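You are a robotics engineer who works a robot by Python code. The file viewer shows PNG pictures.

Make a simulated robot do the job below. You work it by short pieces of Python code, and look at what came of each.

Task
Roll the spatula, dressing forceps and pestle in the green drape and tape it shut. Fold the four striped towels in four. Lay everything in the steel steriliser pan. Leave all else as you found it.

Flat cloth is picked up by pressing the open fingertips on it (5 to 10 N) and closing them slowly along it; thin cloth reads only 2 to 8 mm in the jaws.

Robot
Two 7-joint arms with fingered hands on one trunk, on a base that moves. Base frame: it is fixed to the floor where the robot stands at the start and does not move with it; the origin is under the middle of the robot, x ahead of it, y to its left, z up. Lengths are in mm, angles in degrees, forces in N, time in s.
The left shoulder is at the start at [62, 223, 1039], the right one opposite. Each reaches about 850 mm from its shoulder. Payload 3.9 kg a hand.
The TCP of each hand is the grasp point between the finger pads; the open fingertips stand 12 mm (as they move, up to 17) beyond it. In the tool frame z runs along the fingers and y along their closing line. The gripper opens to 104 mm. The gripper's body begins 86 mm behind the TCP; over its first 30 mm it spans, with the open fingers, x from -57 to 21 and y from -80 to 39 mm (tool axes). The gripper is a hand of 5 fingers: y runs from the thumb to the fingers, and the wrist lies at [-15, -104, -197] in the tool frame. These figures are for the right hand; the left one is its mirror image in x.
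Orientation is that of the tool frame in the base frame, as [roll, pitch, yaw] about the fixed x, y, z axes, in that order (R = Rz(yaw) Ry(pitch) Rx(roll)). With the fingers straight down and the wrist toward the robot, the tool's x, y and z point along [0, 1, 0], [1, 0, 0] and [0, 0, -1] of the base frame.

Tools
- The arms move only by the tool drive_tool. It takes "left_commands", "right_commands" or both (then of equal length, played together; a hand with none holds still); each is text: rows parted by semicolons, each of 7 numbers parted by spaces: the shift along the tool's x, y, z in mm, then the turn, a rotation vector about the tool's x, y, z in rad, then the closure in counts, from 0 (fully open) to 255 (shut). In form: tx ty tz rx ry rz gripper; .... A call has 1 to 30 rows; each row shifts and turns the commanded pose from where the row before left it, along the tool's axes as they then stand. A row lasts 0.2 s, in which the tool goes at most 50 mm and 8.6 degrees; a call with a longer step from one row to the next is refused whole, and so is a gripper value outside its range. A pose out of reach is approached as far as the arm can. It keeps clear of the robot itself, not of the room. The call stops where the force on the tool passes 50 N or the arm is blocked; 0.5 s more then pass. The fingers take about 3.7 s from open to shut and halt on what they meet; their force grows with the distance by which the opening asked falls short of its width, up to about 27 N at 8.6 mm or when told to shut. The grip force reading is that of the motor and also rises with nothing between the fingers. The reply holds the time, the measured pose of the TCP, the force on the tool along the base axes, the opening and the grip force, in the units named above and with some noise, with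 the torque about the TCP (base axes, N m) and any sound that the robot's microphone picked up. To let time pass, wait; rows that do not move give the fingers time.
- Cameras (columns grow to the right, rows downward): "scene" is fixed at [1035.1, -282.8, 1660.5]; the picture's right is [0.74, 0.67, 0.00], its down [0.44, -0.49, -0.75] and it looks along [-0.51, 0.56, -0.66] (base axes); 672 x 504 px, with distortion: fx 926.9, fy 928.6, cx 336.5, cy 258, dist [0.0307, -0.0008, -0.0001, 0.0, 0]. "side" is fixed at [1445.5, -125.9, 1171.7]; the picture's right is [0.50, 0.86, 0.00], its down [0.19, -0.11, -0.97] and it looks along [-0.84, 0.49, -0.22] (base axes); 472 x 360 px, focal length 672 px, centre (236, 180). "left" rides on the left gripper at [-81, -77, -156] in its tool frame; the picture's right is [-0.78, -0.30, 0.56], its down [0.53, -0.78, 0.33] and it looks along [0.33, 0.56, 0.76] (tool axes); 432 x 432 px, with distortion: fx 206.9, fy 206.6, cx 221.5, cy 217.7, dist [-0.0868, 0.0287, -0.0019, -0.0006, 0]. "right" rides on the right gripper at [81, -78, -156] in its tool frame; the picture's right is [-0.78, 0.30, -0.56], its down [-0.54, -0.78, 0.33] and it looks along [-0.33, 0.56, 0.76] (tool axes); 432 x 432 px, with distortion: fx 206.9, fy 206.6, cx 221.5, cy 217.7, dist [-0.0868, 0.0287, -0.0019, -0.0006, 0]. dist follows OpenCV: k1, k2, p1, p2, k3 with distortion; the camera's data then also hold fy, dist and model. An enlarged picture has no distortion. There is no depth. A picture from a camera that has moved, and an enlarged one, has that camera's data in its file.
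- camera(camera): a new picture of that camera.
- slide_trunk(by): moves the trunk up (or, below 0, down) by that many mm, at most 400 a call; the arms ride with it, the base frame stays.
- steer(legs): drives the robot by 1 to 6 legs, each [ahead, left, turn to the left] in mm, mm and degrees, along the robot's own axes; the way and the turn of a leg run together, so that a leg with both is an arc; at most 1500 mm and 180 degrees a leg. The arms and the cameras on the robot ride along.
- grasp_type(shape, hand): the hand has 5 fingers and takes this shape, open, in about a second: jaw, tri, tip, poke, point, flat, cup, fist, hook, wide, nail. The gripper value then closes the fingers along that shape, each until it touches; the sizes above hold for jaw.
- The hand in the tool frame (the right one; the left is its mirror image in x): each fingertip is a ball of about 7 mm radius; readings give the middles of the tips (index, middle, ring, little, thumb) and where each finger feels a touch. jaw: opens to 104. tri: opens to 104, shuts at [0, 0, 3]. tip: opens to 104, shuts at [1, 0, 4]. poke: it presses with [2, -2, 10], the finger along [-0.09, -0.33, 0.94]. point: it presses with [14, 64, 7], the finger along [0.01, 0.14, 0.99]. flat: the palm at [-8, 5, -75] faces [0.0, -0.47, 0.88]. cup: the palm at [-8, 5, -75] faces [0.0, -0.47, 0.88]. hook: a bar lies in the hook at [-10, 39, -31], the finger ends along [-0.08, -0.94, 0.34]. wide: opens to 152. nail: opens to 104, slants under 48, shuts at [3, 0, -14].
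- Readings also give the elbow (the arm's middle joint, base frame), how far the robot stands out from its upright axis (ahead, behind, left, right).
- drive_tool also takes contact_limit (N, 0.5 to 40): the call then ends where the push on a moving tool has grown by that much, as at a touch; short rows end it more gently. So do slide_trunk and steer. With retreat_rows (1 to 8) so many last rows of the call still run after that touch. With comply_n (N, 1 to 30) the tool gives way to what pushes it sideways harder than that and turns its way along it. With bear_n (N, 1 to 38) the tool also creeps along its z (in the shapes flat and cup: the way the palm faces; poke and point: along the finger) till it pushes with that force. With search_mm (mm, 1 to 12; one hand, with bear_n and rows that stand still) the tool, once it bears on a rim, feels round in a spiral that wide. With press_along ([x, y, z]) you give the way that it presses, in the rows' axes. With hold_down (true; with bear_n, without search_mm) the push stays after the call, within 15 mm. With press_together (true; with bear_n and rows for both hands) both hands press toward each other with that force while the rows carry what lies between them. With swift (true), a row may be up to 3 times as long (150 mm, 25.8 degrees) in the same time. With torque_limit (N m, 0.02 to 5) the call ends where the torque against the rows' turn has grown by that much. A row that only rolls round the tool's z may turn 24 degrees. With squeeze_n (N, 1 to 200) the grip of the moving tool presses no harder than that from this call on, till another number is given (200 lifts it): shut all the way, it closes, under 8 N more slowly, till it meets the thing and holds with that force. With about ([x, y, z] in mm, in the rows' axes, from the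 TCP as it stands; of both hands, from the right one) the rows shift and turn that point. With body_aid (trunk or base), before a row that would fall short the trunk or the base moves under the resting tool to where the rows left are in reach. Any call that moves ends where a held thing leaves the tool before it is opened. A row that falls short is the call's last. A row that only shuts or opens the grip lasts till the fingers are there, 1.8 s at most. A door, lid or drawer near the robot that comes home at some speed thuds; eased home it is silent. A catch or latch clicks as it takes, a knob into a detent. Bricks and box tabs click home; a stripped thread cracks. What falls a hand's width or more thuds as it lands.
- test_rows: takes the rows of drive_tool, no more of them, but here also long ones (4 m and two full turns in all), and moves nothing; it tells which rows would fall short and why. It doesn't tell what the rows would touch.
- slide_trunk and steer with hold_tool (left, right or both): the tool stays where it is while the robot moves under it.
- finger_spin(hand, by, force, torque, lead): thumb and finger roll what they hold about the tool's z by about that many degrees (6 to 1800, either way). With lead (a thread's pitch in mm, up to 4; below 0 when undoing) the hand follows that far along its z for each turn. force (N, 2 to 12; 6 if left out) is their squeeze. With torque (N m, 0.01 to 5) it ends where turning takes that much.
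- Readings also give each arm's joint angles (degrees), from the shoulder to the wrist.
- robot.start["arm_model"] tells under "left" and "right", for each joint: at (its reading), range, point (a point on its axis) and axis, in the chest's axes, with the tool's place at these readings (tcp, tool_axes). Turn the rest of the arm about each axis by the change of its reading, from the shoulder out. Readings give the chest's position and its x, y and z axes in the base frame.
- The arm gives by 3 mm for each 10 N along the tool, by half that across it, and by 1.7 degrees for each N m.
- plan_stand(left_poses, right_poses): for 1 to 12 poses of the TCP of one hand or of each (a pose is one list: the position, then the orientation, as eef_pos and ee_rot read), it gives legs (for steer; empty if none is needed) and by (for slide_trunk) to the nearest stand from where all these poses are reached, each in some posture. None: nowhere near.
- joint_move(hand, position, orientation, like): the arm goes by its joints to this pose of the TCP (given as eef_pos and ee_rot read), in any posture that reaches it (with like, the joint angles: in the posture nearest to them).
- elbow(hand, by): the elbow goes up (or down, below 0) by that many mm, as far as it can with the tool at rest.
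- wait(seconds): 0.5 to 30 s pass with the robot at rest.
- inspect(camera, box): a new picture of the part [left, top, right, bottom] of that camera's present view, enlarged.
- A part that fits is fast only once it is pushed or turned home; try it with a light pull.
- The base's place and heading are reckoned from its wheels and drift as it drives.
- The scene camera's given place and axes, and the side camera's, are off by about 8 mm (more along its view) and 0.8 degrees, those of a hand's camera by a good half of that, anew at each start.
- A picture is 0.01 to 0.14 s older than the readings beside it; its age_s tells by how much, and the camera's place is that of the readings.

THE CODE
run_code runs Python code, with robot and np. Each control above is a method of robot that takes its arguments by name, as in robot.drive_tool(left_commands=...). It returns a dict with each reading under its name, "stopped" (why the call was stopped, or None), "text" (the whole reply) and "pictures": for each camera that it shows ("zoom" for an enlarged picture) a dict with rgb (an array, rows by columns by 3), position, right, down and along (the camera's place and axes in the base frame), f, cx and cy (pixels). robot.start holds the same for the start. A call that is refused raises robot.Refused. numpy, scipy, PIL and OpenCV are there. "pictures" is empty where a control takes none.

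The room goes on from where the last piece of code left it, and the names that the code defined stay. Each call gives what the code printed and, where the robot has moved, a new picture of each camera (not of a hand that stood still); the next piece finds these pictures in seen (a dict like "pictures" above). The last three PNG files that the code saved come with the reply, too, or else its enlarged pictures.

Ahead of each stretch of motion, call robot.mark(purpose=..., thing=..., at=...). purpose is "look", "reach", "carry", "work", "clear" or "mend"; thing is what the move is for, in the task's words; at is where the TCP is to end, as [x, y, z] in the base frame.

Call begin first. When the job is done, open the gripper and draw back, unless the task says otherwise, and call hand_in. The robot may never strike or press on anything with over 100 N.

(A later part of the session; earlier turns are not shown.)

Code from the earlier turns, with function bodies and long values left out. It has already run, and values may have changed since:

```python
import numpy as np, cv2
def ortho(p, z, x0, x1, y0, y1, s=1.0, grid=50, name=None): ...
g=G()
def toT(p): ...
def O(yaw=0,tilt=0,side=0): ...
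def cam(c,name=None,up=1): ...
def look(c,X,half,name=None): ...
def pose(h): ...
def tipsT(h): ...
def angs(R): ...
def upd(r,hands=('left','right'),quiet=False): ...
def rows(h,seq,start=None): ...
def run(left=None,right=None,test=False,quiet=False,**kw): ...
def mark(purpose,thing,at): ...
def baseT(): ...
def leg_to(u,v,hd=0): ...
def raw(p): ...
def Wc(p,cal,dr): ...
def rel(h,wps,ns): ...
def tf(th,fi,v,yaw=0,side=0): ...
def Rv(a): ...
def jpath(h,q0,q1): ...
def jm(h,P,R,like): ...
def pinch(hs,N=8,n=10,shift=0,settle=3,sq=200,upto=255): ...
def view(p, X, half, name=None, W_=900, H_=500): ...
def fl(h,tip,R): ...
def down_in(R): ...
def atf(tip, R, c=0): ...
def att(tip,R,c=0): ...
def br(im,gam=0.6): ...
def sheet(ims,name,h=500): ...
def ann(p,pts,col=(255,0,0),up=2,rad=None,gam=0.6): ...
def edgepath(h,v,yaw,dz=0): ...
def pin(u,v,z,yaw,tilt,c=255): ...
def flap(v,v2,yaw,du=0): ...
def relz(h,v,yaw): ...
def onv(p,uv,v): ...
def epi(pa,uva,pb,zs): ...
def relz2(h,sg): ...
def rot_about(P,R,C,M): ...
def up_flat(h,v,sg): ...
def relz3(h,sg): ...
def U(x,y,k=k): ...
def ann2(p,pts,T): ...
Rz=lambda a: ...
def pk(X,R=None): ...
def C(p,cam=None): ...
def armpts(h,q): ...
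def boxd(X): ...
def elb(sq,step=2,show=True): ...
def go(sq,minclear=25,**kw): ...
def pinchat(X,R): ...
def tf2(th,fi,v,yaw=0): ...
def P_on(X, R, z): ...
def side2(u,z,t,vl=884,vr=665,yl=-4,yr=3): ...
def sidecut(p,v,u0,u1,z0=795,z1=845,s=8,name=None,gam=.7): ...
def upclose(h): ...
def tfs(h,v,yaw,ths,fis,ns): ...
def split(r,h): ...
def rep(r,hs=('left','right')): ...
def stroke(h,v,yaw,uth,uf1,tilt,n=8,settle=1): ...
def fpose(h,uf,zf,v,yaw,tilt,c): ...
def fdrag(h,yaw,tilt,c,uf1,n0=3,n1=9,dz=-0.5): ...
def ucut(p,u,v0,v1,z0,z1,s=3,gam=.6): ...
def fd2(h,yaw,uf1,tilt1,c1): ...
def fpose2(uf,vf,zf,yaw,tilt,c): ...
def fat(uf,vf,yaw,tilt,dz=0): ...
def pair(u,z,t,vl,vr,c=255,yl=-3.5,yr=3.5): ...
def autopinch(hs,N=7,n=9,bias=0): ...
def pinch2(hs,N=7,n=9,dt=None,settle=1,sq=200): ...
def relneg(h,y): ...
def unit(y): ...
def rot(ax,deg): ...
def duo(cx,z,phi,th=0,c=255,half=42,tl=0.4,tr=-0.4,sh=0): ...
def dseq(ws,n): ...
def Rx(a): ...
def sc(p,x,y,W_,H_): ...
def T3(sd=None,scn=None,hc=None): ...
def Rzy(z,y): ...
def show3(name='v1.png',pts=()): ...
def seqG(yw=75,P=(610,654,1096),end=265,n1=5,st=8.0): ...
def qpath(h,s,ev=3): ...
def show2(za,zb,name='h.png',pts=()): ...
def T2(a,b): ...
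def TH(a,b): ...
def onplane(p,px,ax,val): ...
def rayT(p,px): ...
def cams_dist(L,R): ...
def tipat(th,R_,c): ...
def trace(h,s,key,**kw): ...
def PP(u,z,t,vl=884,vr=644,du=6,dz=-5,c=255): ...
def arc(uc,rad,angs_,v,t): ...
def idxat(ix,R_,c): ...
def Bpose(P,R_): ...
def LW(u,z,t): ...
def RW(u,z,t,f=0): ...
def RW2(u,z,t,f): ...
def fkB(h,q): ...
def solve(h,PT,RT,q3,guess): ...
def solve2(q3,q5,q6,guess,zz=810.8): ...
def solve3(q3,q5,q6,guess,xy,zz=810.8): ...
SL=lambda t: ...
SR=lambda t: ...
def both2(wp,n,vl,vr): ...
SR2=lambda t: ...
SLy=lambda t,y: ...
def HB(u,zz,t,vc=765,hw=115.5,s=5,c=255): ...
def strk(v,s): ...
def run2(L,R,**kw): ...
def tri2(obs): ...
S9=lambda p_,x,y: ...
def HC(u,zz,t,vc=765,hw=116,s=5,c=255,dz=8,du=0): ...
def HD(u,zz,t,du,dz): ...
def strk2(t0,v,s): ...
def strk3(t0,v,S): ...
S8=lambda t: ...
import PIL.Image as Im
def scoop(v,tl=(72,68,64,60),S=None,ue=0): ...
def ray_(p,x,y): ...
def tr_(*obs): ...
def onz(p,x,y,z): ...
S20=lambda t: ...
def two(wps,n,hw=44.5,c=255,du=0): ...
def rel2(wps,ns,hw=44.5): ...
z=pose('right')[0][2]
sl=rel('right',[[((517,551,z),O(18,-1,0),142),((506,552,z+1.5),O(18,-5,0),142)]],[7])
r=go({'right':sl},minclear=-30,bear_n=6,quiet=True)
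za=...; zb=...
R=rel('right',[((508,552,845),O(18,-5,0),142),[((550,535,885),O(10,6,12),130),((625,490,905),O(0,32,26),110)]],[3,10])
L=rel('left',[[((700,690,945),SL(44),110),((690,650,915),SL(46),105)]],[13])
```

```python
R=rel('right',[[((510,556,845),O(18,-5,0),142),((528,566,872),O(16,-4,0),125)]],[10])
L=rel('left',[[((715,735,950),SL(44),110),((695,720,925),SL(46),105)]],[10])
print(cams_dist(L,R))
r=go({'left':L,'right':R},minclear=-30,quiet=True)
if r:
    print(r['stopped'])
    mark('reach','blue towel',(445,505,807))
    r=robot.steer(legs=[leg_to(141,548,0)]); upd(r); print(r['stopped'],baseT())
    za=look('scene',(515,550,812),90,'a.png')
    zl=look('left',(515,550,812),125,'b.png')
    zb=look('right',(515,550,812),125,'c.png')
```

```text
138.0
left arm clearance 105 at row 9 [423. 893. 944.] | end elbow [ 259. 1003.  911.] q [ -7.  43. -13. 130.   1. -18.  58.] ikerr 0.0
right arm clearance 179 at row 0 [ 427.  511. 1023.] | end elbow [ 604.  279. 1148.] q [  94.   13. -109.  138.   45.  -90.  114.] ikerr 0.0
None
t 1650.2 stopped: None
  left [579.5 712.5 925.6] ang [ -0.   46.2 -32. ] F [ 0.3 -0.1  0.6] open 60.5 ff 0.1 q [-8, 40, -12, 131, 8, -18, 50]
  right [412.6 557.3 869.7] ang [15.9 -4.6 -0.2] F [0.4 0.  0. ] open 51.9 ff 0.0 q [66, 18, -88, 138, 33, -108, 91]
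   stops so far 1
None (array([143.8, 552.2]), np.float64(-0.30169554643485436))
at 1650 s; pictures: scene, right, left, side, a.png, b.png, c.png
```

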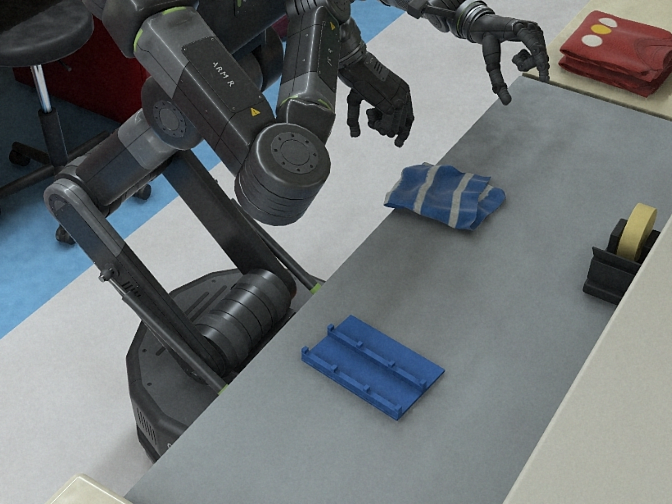

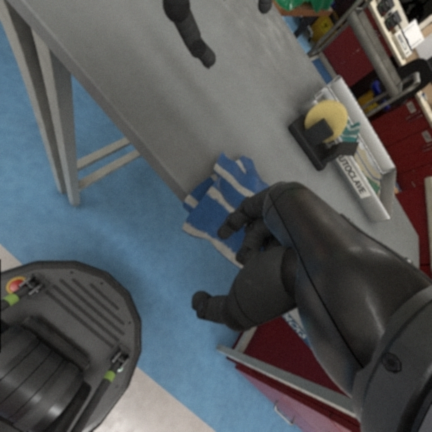

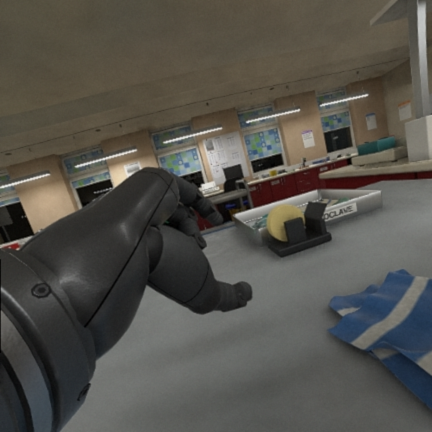

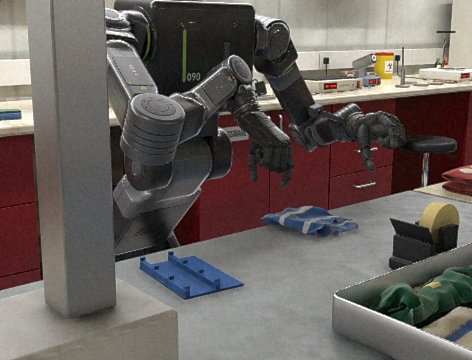

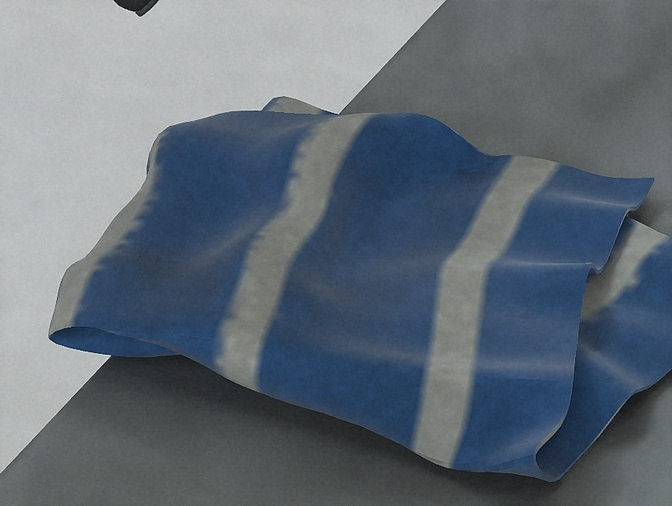

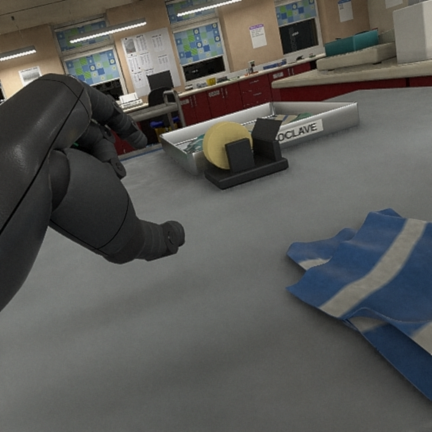

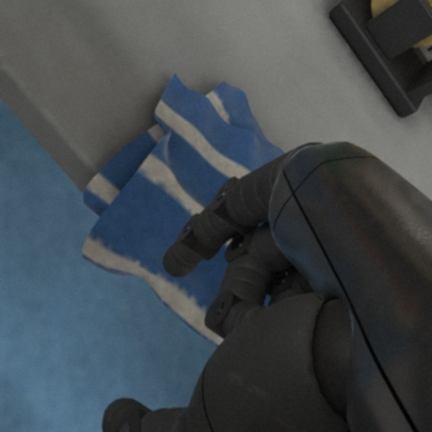

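```python
R=rel('right',[[((398,555,825),O(12,3,2),118),((392,540,795),O(6,32,16),108),((405,515,795),O(1,58,28),100),tipat((410,503,765),SR(72),100)]],[20])
L=rel('left',[[((510,700,910),SL(52),100),((430,675,862),SL(63),100),((412,630,815),SL(70),100),tipat((410,588,762),SL(72),100)]],[20])
print(cams_dist(L,R))
r=go({'left':L,'right':R},minclear=-30,quiet=True)
if r:
    print(r['stopped']); rep(r,('left','right'))
    za=look('left',(462,550,805),75,'a.png')
    zb=look('right',(462,550,805),75,'b.png')
    zc=look('scene',(500,550,805),85,'c.png')
```

```text
116.0
left arm clearance 134 at row 0 [387. 829. 959.] | end elbow [119. 953. 882.] q [ -9.  36. -61. 105.  49.  57. -33.] ikerr 0.0
right arm clearance 120 at row 4 [318. 208. 889.] | end elbow [204. 122. 901.] q [  12.   43.  -89.  106. -114.  -73.  138.] ikerr 0.1
right hand would fall short: row 7, 8, 9, 10, 11, 12, 13, 14, 15, 16, 17 (row 7: the arm would meet the robot's body; short by 5.0 mm and 5.0 degrees; another posture of the arm reaches the last pose; with body_aid the robot looks for a place from which the rows are in reach)
left fingertips at the last pose, as now bent (base frame): [[331.0, 643.0, 833.0], [277.0, 669.0, 806.0], [275.0, 687.0, 803.0], [272.0, 700.0, 802.0], [307.0, 640.0, 762.0]]
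right fingertips at the last pose, as now bent (base frame): [[343.0, 561.0, 832.0], [301.0, 519.0, 809.0], [305.0, 501.0, 806.0], [307.0, 487.0, 8
NOT RUN
at 1650 s; pictures: scene, side
```

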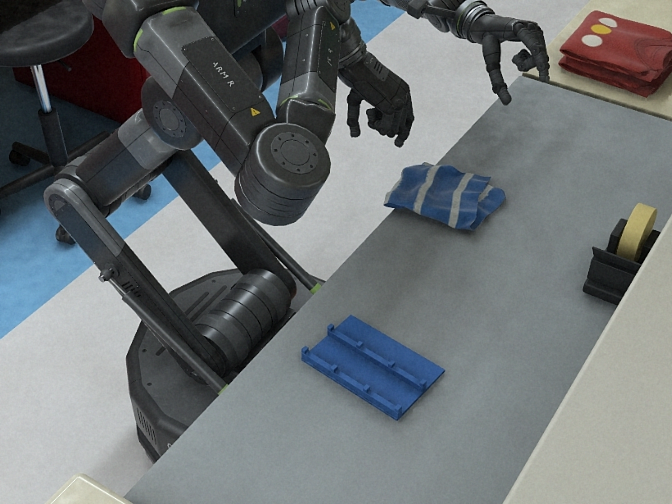

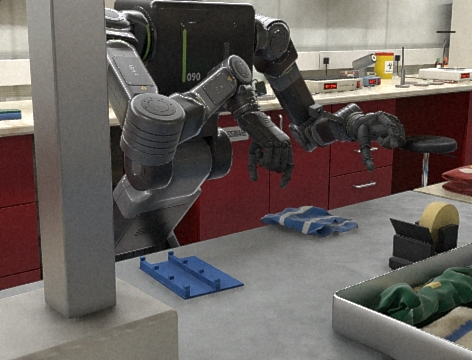

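```python
end=tipat((410,503,765),SR(72),100)
cands={'low':[((408,545,810),O(10,-2,6),118),((405,505,772),O(5,14,24),108),((412,492,778),O(1,46,32),100),end],
'low2':[((410,548,815),O(10,-4,8),118),((410,510,785),O(4,10,28),108),((415,495,785),O(0,42,34),100),end],
'fwd':[((480,535,890),O(10,2,12),118),((520,500,892),O(4,26,28),108),((490,490,875),SR(50),100),((425,497,830),SR(66),100),end]}
for k,w in cands.items():
    R=rel('right',[w],[20]); tx=robot.test_rows(right_commands=rows('right',R))['text']
    print(k,tx[:230].replace('\n',' | '), max((np.array(p_)+R_@np.array([0,(118-.408*c_)/2,3]))[0] for p_,R_,c_ in R if p_[2]<850).round())
```

```text
low every row is in reach | right fingertips at the last pose, as now bent (base frame): [[343.0, 560.0, 833.0], [300.0, 519.0, 810.0], [304.0, 501.0, 806.0], [306.0, 487.0, 804.0], [321.0, 556.0, 769.0]] 443.0
low2 every row is in reach | right fingertips at the last pose, as now bent (base frame): [[343.0, 560.0, 833.0], [300.0, 519.0, 810.0], [304.0, 501.0, 806.0], [306.0, 487.0, 804.0], [322.0, 557.0, 769.0]] 447.0
fwd every row is in reach | right fingertips at the last pose, as now bent (base frame): [[343.0, 560.0, 832.0], [300.0, 519.0, 809.0], [304.0, 501.0, 806.0], [306.0, 487.0, 804.0], [321.0, 557.0, 769.0]] 457.0
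at 1650 s; pictures: scene, side
```

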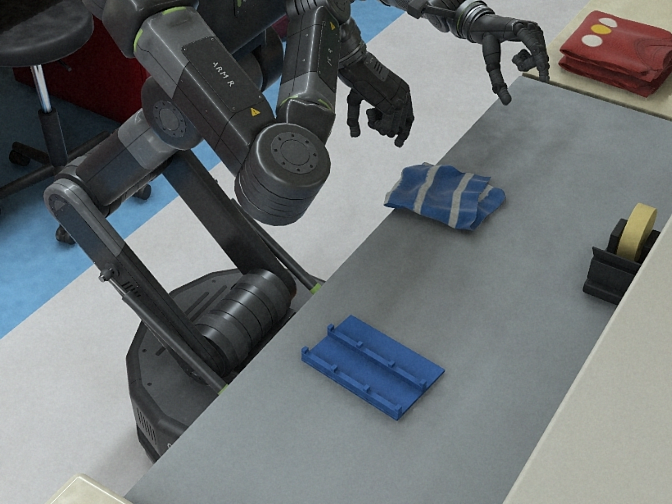

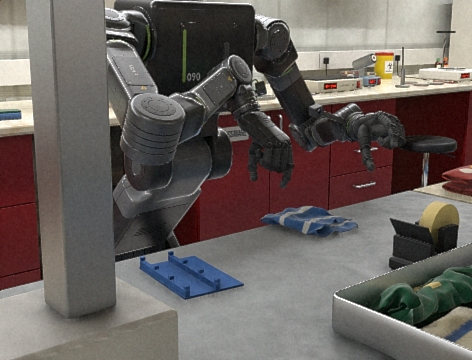

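```python
w=[((407,545,810),O(10,-2,6),170),((404,505,772),O(5,14,24),160),((411,492,778),O(1,46,32),120),end]
R=rel('right',[w],[20])
L=rel('left',[[((510,700,910),SL(52),100),((430,675,862),SL(63),100),((412,630,815),SL(70),100),tipat((410,588,762),SL(72),100)]],[20])
print(cams_dist(L,R))
r=go({'left':L,'right':R},minclear=-30,quiet=True)
if r:
    print(r['stopped']); rep(r,('left','right')); print(r['left_joint angles'],r['right_joint angles'])
    za=look('left',(462,550,805),75,'a.png')
    zb=look('right',(462,550,805),75,'b.png')
    zc=look('scene',(500,550,805),85,'c.png')
```

```text
116.0
left arm clearance 134 at row 0 [387. 829. 959.] | end elbow [119. 953. 882.] q [ -9.  36. -61. 105.  49.  57. -33.] ikerr 0.0
right arm clearance 163 at row 4 [263. 196. 870.] | end elbow [204. 122. 901.] q [  12.   43.  -89.  106. -114.  -73.  138.] ikerr 0.1
None
left [[435.0, 586.3, 833.7], [385.9, 619.9, 805.8], [386.2, 639.3, 802.8], [410.2, 587.9, 761.1]] Nt,Nf [-7723.5  7724.3] [0.07, 0.08, -0.04] [0.7, 0.1, 0.8] c 100
right [[435.4, 503.3, 836.9], [385.2, 469.3, 809.4], [386.3, 451.5, 806.0], [409.9, 503.2, 764.5]] Nt,Nf [ 396.6 -394.5] [-0.14, 0.21, -0.21] [0.8, 2.2, 2.1] c 100
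[-33.7, 8.7, -20.3, 105.2, -10.3, 43.2, 14.3] [31.7, 39.5, -114.2, 106.0, -102.2, -88.0, 132.9]
at 1655 s; pictures: scene, right, left, side, a.png, b.png, c.png
```

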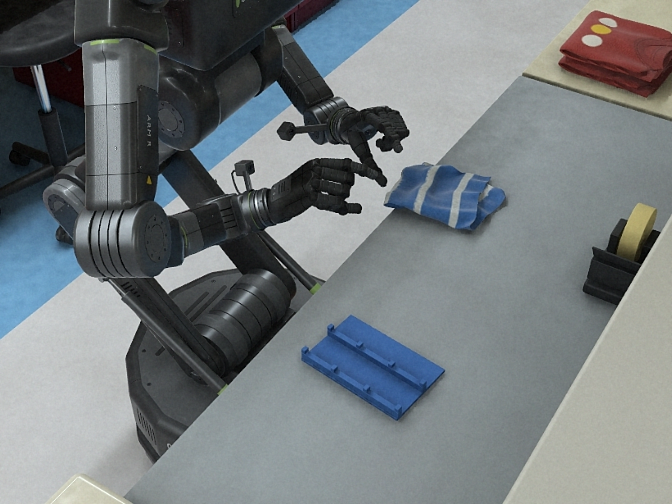

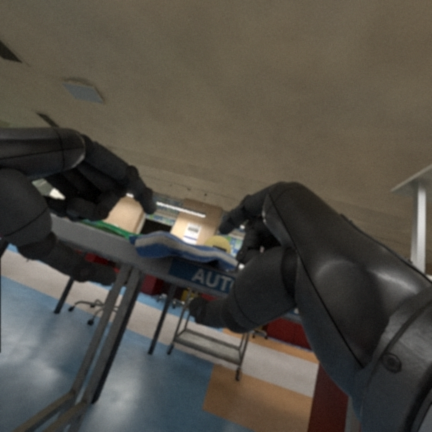

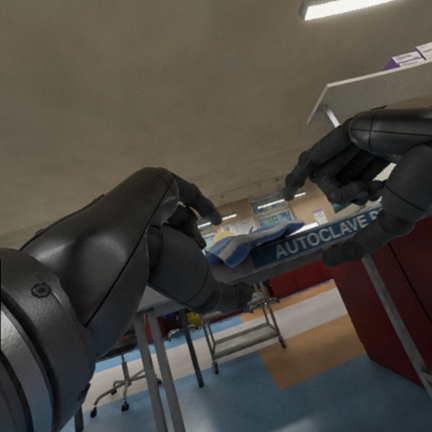

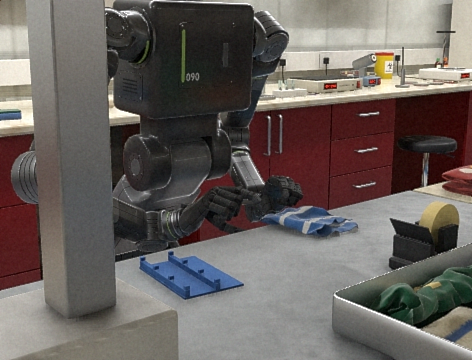

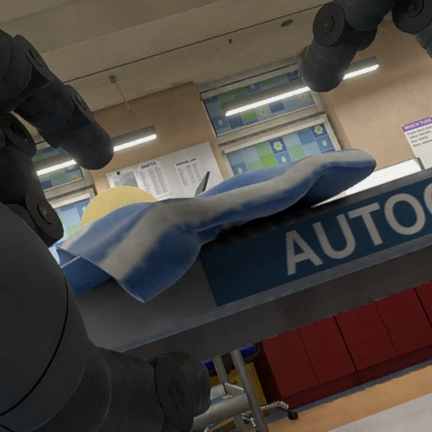

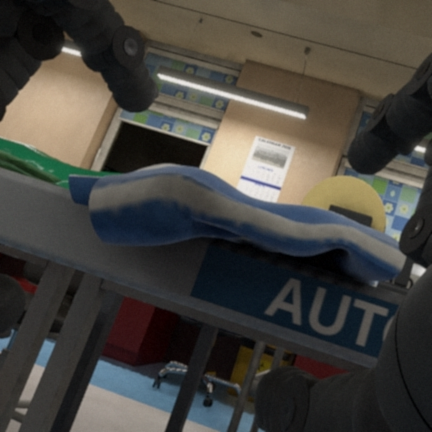

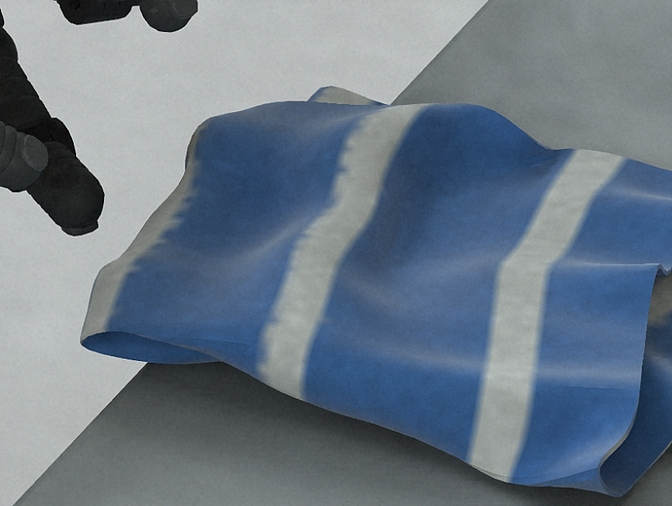

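```python
print('sign corner',tr_((za,217,305),(zb,190,297)),'A foot',tr_((za,288,275),(zb,266,307)))
print('outer L bottom',tr_((za,143,302),(zb,102,243)),'stripe L',tr_((za,100,268),(zb,89,208)))
print('R end',tr_((za,375,163),(zb,403,268)),tr_((za,375,163),(zb,403,268),(zc,82,342)),onz(zc,82,342,812))
print('inner L', tr_((zb,70,176),(zc,322,88)), tr_((zb,73,202),(zc,308,100)))
print('thumb L by scene',onz(zc,75,200,761),tipsT('left')[4],'edge',onz(zc,148,362,800))
```

```text
sign corner (array([482., 556., 773.]), np.float64(0.9)) A foot (array([481., 527., 777.]), np.float64(0.7))
outer L bottom (array([455., 585., 782.]), np.float64(0.6)) stripe L (array([455., 594., 795.]), np.float64(3.2))
R end (array([469., 482., 805.]), np.float64(0.2)) (array([465., 483., 805.]), np.float64(1.5)) [468. 478. 812.]
inner L (array([463., 611., 803.]), np.float64(2.0)) (array([462., 607., 797.]), np.float64(5.2))
thumb L by scene [405. 585. 761.] [410.2 587.9 761.1] edge [479. 493. 800.]
at 1655 s; pictures: none, as the robot has not moved
```

```python
R=rel('right',[[tipat((440,501,770),SR(72),105),tipat((469,501,776),SR(71),120),tipat((471.5,501,790),SR(68),160),tipat((472.5,501,801),SR(63),190)]],[12])
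L=rel('left',[[tipat((440,582,764),SL(72),105),tipat((469,580,768),SL(71),120),tipat((471.5,580,786),SL(68),160),tipat((472.5,580,801),SL(63),190)]],[12])
print(cams_dist(L,R))
r=go({'left':L,'right':R},minclear=-30,quiet=True)
if r:
    print(r['stopped']); rep(r,('left','right'))
    za=look('left',(468,540,810),65,'a.png')
    zb=look('right',(468,545,810),65,'b.png')
    zc=look('scene',(490,545,810),75,'c.png')
```

```text
110.0
left arm clearance 138 at row 4 [293. 699. 758.] | end elbow [144. 952. 880.] q [ -4.  36. -57. 113.  68.  43. -42.] ikerr 0.0
right arm clearance 138 at row 4 [293. 382. 766.] | end elbow [212. 111. 910.] q [  13.   45.  -79.  114. -100.  -58.  136.] ikerr 0.0
None
left [[491.1, 579.3, 838.0], [446.6, 614.3, 831.5], [446.3, 633.6, 828.5], [471.4, 580.2, 798.9]] Nt,Nf [-22.5  23. ] [0.05, 0.07, -0.02] [0.3, -0.1, 0.5] c 190
right [[492.2, 501.5, 836.0], [445.6, 465.9, 832.7], [446.8, 448.8, 829.1], [471.7, 499.3, 796.0]] Nt,Nf [-65.   66.8] [-0.15, 0.18, -0.21] [0.4, 2.1, 1.8] c 190
at 1658 s; pictures: scene, right, left, side, a.png, b.png, c.png
```

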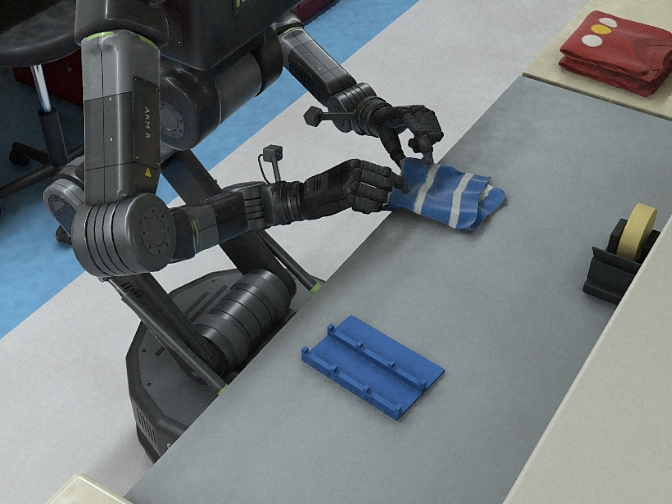

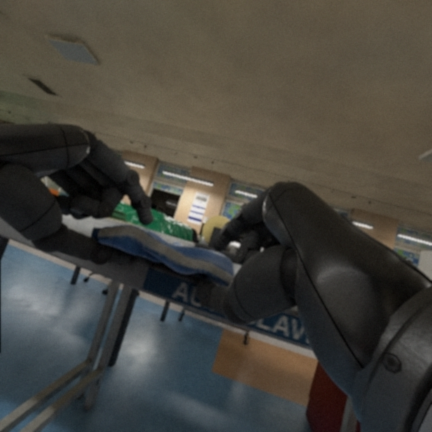

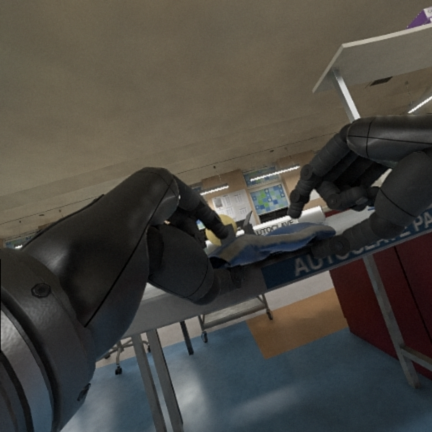

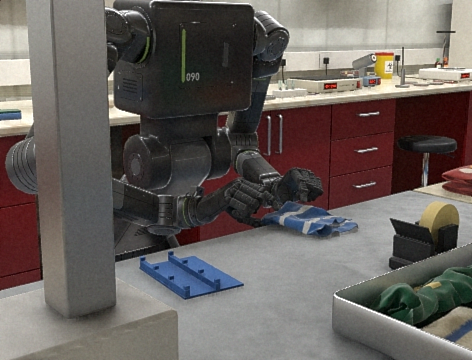

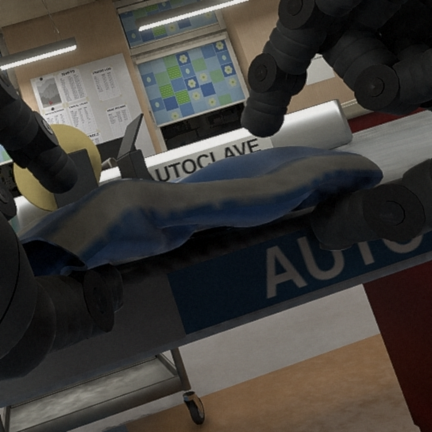

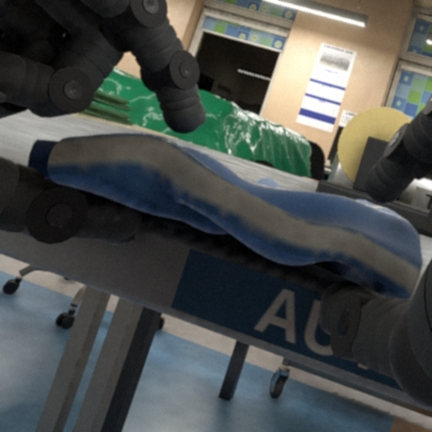

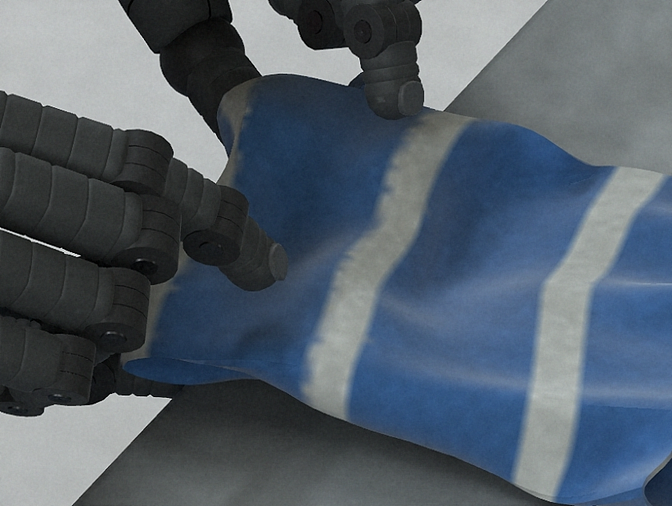

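```python
sq={}
for h,v,S in (('left',580,SL),('right',501,SR)):
    s=rel(h,[tipat((474,v,806),S(60),232),(*tipat((474,v,806),S(60),240)[:2],255)],[4,1]); sq[h]=s+[s[-1]]*2
r=run(**sq,squeeze_n=12,quiet=True); print(r['stopped']); rep(r,('left','right')); print(g.st['left_opening'],g.st['left_finger_force'],g.st['right_opening'],g.st['right_finger_force'])
za=look('left',(468,540,810),65,'a.png')
zb=look('right',(468,545,810),65,'b.png')
zc=look('scene',(490,545,810),75,'c.png')
print(pose('left')[0],pose('right')[0])
```

```text
None
left [[480.3, 577.4, 821.5], [437.0, 617.5, 835.2], [437.2, 634.7, 830.2], [472.7, 579.1, 808.6]] Nt,Nf [-4.   4.5] [0.08, 0.08, -0.02] [0.6, 0.0, 0.7] c 255
right [[481.1, 503.1, 822.0], [435.5, 462.5, 836.2], [437.8, 443.8, 832.7], [473.2, 501.5, 806.7]] Nt,Nf [-12.8  14.8] [-0.18, 0.2, -0.18] [0.9, 2.0, 2.2] c 255
8.0 11.7 8.8 5.4
[476.6 581.  816.5] [476.7 499.7 816.4]
at 1660 s; pictures: scene, right, left, side, a.png, b.png, c.png
```

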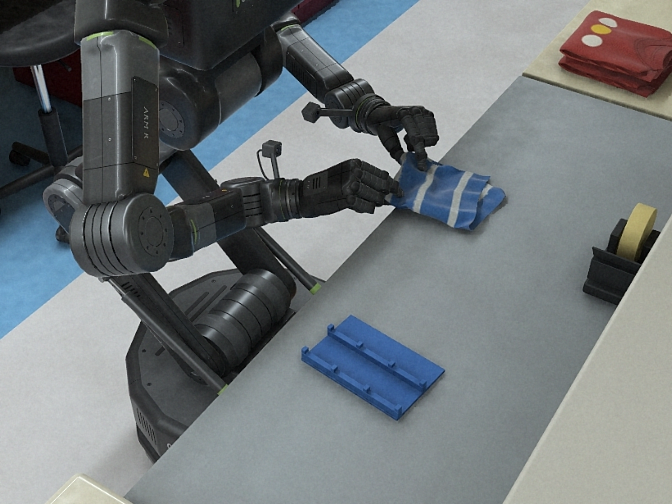

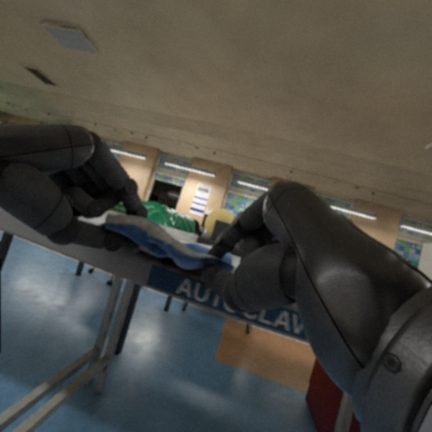

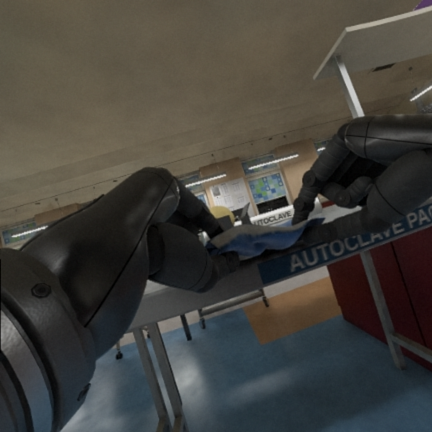

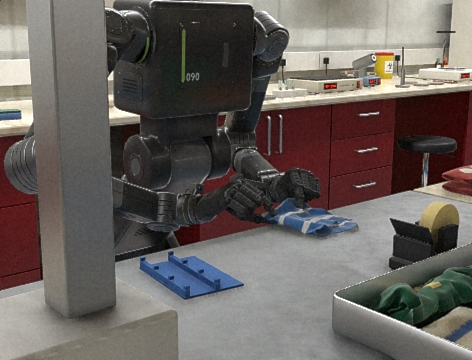

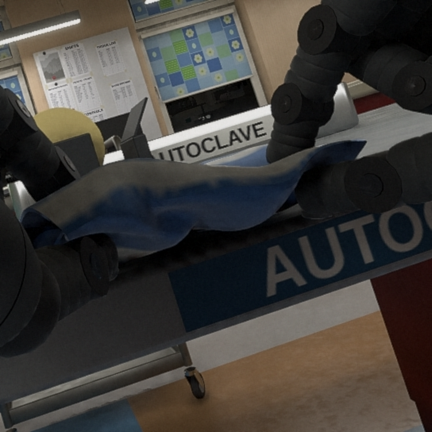

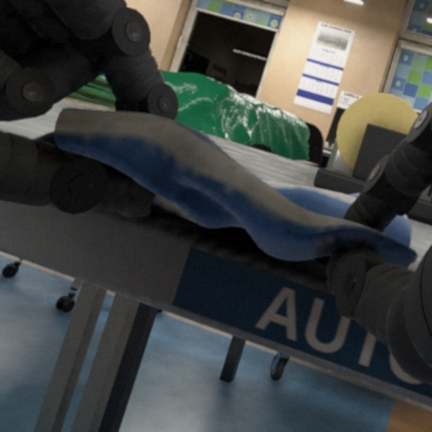

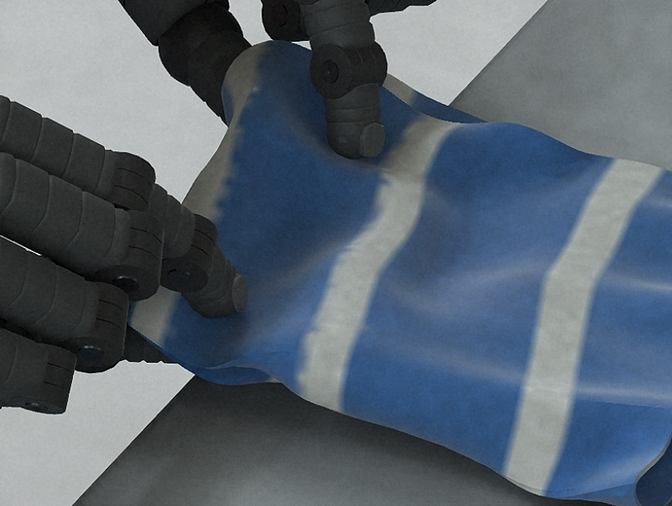

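```python
mark('carry','blue towel',(990,318,850))
sq=two([(494,540,850,58),(542,538,912,53),(598,525,982,47),(662,500,1050,43),(715,478,1078,42)],22,hw=43)
print(cams_dist(sq['left'],sq['right']))
r=go(sq,minclear=-30,quiet=True)
if r:
    print(r['stopped']); rep(r,('left','right')); print(g.st['left_opening'],g.st['left_finger_force'],g.st['right_opening'],g.st['right_finger_force'])
    print(toT(np.array(g.st['left_elbow'])).round(),toT(np.array(g.st['right_elbow'])).round())
    zb=look('right',(722,480,1010),100,'b.png')
    zc=look('side',(722,480,1010),90,'c.png')
    za=look('left',(722,480,1010),100,'a.png')
```

```text
109.0
left arm clearance 127 at row 4 [324. 700. 882.] | end elbow [ 432.  834. 1337.] q [ 130.   13. -147.  110.  164.   53.   -1.] ikerr 20.9
right arm clearance 127 at row 4 [324. 379. 882.] | end elbow [353. 119. 983.] q [ 47.  41. -36. 116.  26. -44.  58.] ikerr 0.0
None
left [[721.8, 516.0, 1080.3], [682.0, 558.5, 1109.6], [684.0, 575.5, 1105.2], [710.7, 519.0, 1071.3]] Nt,Nf [-15.  16.] [0.07, 0.16, -0.09] [0.6, 0.4, 1.0] c 255
right [[719.8, 438.8, 1080.7], [681.9, 398.1, 1109.4], [683.1, 379.4, 1105.4], [708.5, 437.2, 1069.7]] Nt,Nf [-23.7  25.1] [-0.2, 0.17, -0.19] [0.5, 1.9, 1.4] c 255
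4.2 12.3 8.3 5.5
[404. 833. 931.] [ 363.   67. 1147.]
at 1667 s; pictures: scene, right, left, side, b.png, c.png, a.png
```

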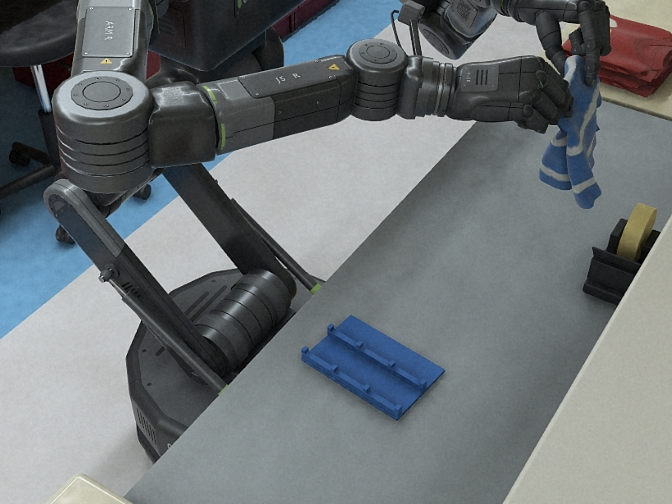

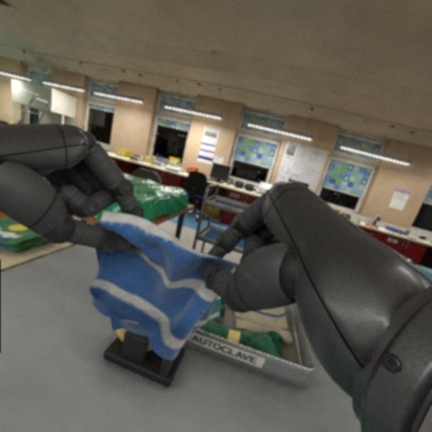

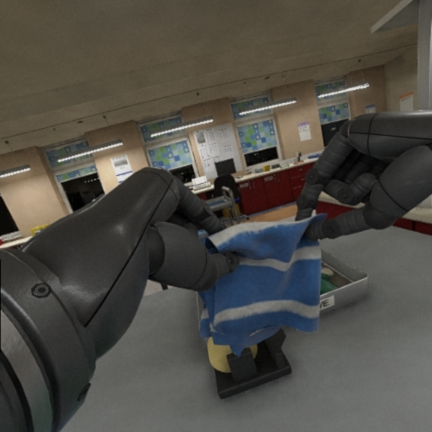

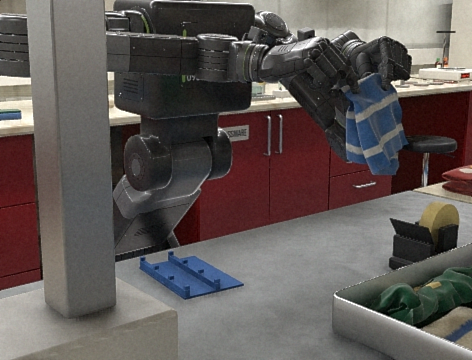

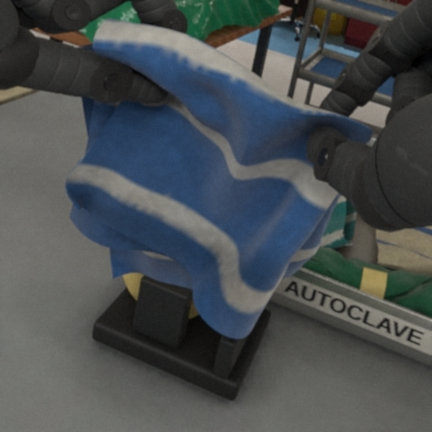

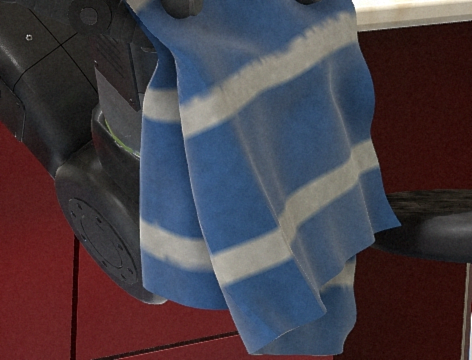

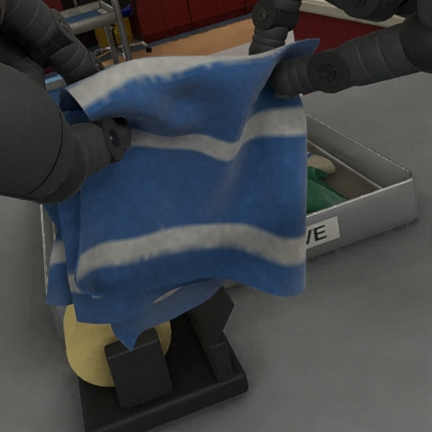

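```python
A={'L2':[(za,130,348),(zb,113,277)],'L2s':[(za,130,348),(zc,342,353)],'L1':[(za,47,302),(zc,400,225)],'L3':[(za,79,320),(zb,72,215)],'L4':[(za,74,283),(zb,68,185)],'lowR':[(za,300,294),(zb,238,338)],'topR':[(zc,250,352),(za,225,283)]}
for k,ob in A.items(): print(k,tr_(*ob))
za=look('left',(715,510,975),55,'a.png')
zb=look('right',(715,510,975),55,'b.png')
zs=look('scene',(720,480,1000),70,'c.png')
```

```text
L2 (array([730., 537., 936.]), np.float64(0.8))
L2s (array([732., 538., 936.]), np.float64(0.8))
L1 (array([731., 571., 984.]), np.float64(1.3))
L3 (array([717., 557., 979.]), np.float64(0.1))
L4 (array([ 707.,  553., 1006.]), np.float64(1.1))
lowR (array([699., 452., 964.]), np.float64(0.2))
topR (array([737., 475., 947.]), np.float64(0.6))
at 1667 s; pictures: a.png, b.png, c.png
```

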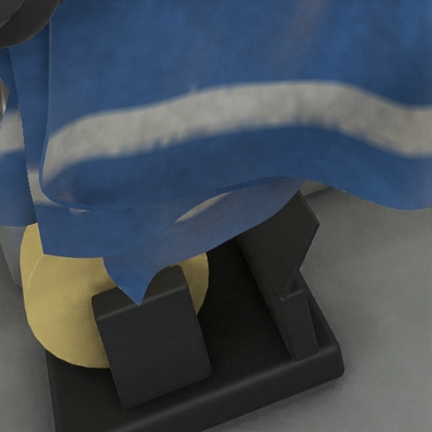

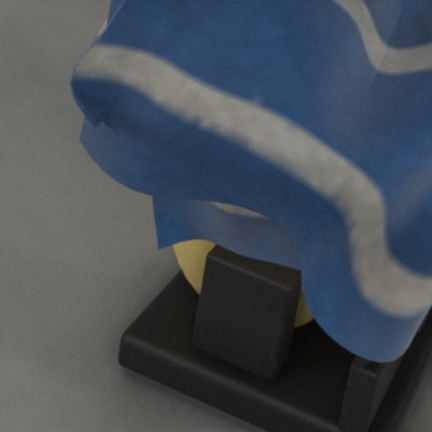

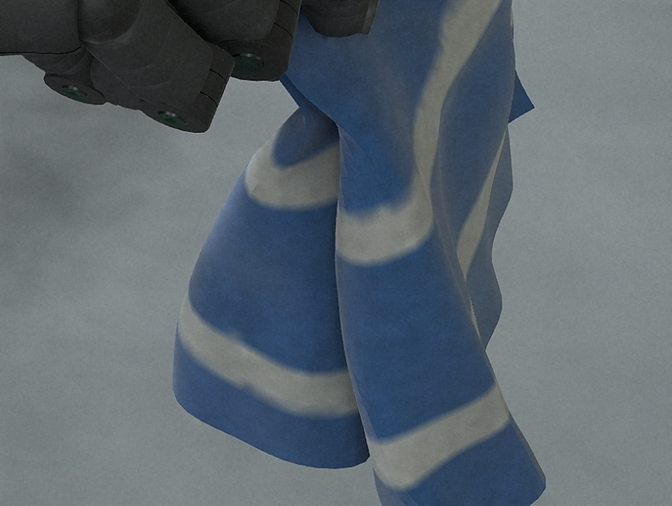

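```python
b=cam('side'); print('pole base',onz(b,48,312,900),onz(b,115,305,900))
r=robot.elbow(hand='left',by=130); upd(r)
print(toT(np.array(g.st['left_elbow'])).round(),toT(np.array(g.st['right_elbow'])).round(),g.st['stands out'])
```

```text
pole base [ 810. -109.  900.] [837. -50. 900.]
t 1668.4 stopped: None
  left [ 715.1  521.2 1077.5] ang [  0.1  42.3 -32. ] F [-0.  -0.1  0.2] open 4.1 ff 12.2 q [74, 30, -72, 112, 3, -56, 94]
  right [ 714.7  435.7 1077.9] ang [ 0.1 42.1 31.8] F [1.  1.7 1.6] open 8.3 ff 5.8 q [92, 57, -93, 117, 2, -35, 111]
   stops so far 1
[ 447.  924. 1063.] [ 363.   67. 1147.] [590.0, 380.0, 440.0, 550.0]
at 1668 s; pictures: scene, side
```

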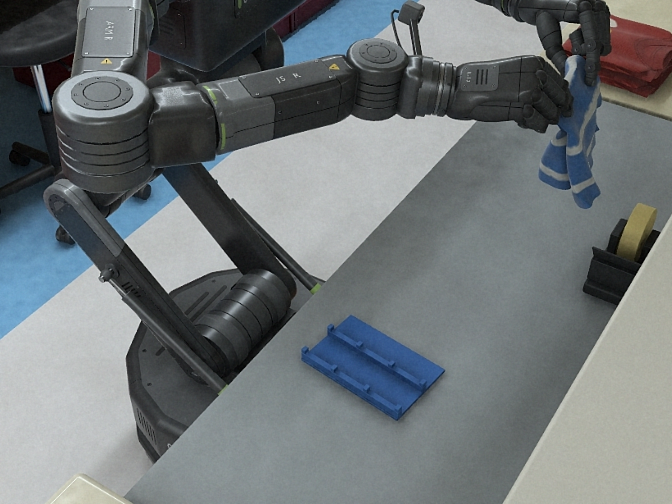

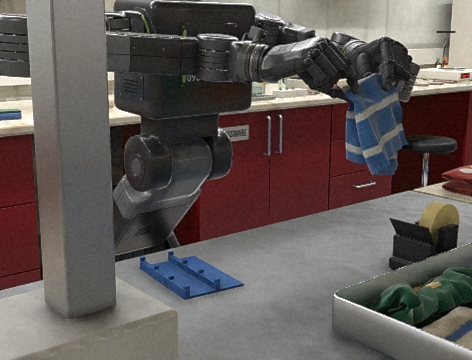

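```python
l=cam('left'); a=cam('scene')
def prj(p,X):
    d=np.array(X,float)-np.array(p['position']); z_=d@np.array(p['along'])
    return (round(p['cx']+p['f']*(d@np.array(p['right']))/z_),round(p['cy']+p['f']*(d@np.array(p['down']))/z_),round(z_))
for X in [(534,-150,1147),(534,-210,1090),(534,-150,900),(640,-100,1100)]: print(X,'scene',prj(a,X),'side',prj(b,X),'left',prj(l,X))
Im.fromarray(l['rgb']).resize((864,864)).save('a.png')
print([k for k in robot.start['pictures']])
sp=robot.start['pictures']
Im.fromarray(np.hstack([sp['left']['rgb'],sp['right']['rgb']])).resize((1296,648)).save('b.png')
```

```text
(534, -150, 1147) scene (68, 322, 730) side (-99, 50, 786) left (2053, -331, 74)
(534, -210, 1090) scene (27, 419, 730) side (-151, 102, 761) left (1808, -133, 95)
(534, -150, 900) scene (117, 500, 895) side (-78, 251, 841) left (1333, 271, 134)
(640, -100, 1100) scene (219, 376, 750) side (-21, 94, 749) left (905, 37, 182)
['scene', 'right', 'left', 'side']
at 1669 s; pictures: a.png, b.png
```

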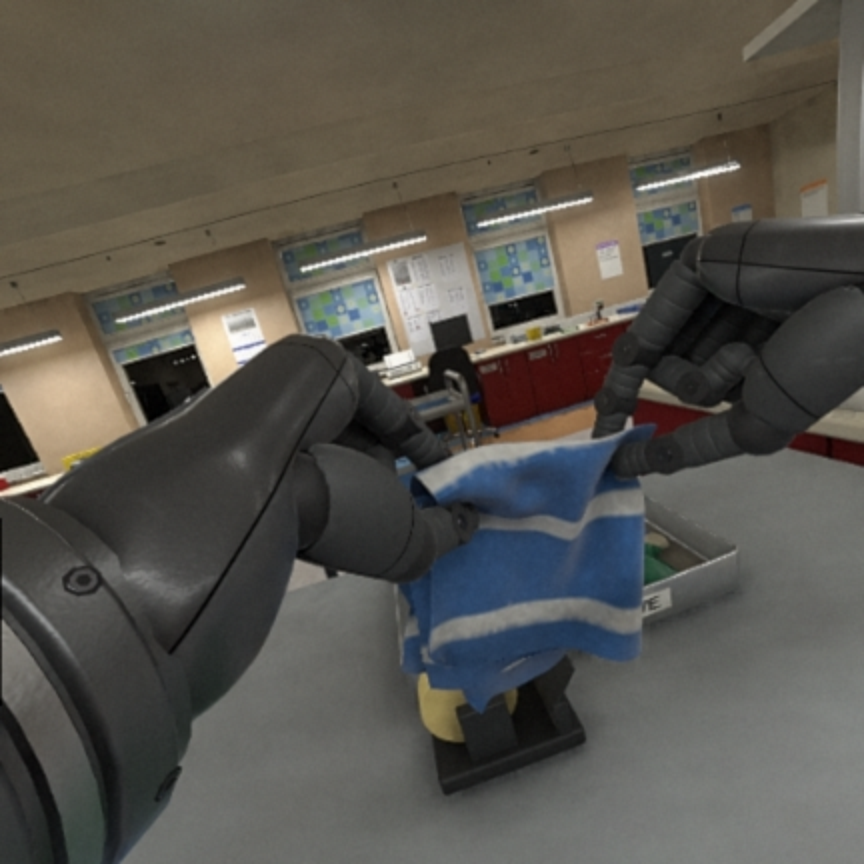

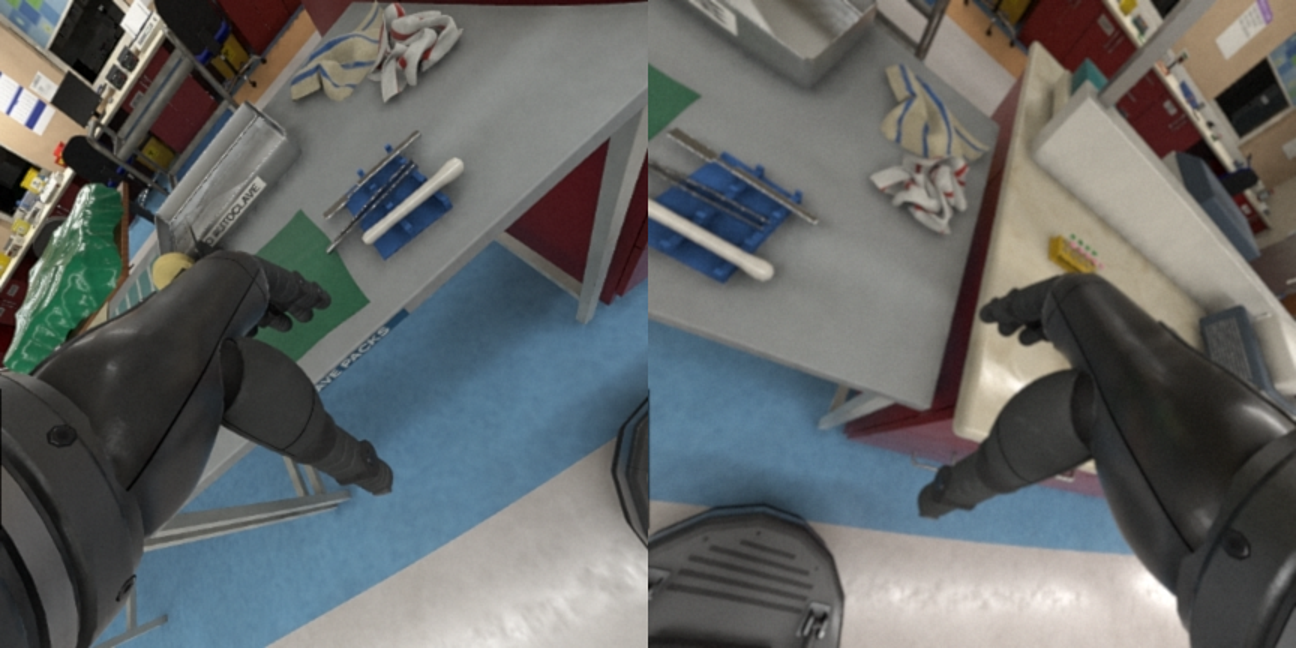

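```python
r=robot.steer(legs=[leg_to(315,340,0)]); upd(r); print(r['stopped'],baseT())
print(toT(np.array(g.st['left_elbow'])).round(),toT(np.array(g.st['right_elbow'])).round())
sq=two([(980,282,1062,41),(1070,298,1015,40),(1122,305,968,39)],14,hw=43)
r=go(sq,minclear=-30,quiet=True)
if r:
    print(r['stopped']); rep(r,('left','right')); print(g.st['left_opening'],g.st['right_opening'])
    print(toT(np.array(g.st['left_elbow'])).round(),toT(np.array(g.st['right_elbow'])).round())
    zb=look('right',(1110,320,865),120,'b.png')
    za=look('left',(1110,310,865),120,'a.png')
```

```text
t 1671.1 stopped: None
  left [ 886.   313.7 1076.8] ang [  0.   42.  -31.4] F [0.4 0.  0.9] open 4.1 ff 12.2 q [74, 30, -73, 112, 4, -56, 93]
  right [ 886.5  229.  1077.3] ang [ 0.  41.9 32.3] F [0.6 1.9 1.6] open 8.3 ff 5.8 q [92, 56, -93, 117, 2, -35, 111]
   stops so far 1
None (array([313.7, 346.8]), np.float64(0.19830445356514564))
[ 617.  716. 1064.] [ 535. -141. 1147.]
left arm clearance 129 at row 0 [601. 681. 995.] | end elbow [ 660.  565. 1082.] q [ 80.   4. -86.  27.  31.   2.  75.] ikerr 0.0
right arm clearance 25 at row 2 [552. -74. 991.] | end elbow [ 644.   84. 1033.] q [ 69.   8. -41.  34.  88. -15. -24.] ikerr 0.0
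None
left [[1128.4, 344.1, 970.7], [1090.1, 386.7, 1001.8], [1092.0, 403.7, 997.3], [1116.8, 347.1, 962.2]] Nt,Nf [-10.8  11.4] [0.05, 0.1, -0.02] [0.1, 0.2, 0.6] c 255
right [[1129.5, 265.6, 970.1], [1091.1, 225.9, 1001.3], [1093.3, 207.5, 998.4], [1117.6, 264.8, 960.4]] Nt,Nf [-26.9  28.3] [-0.22, 0.18, -0.17] [0.5, 1.8, 1.4] c 255
4.1 2.9
[ 657.  573. 1076.] [ 651.   59. 1078.]
at 1676 s; pictures: scene, right, left, side, b.png, a.png
```

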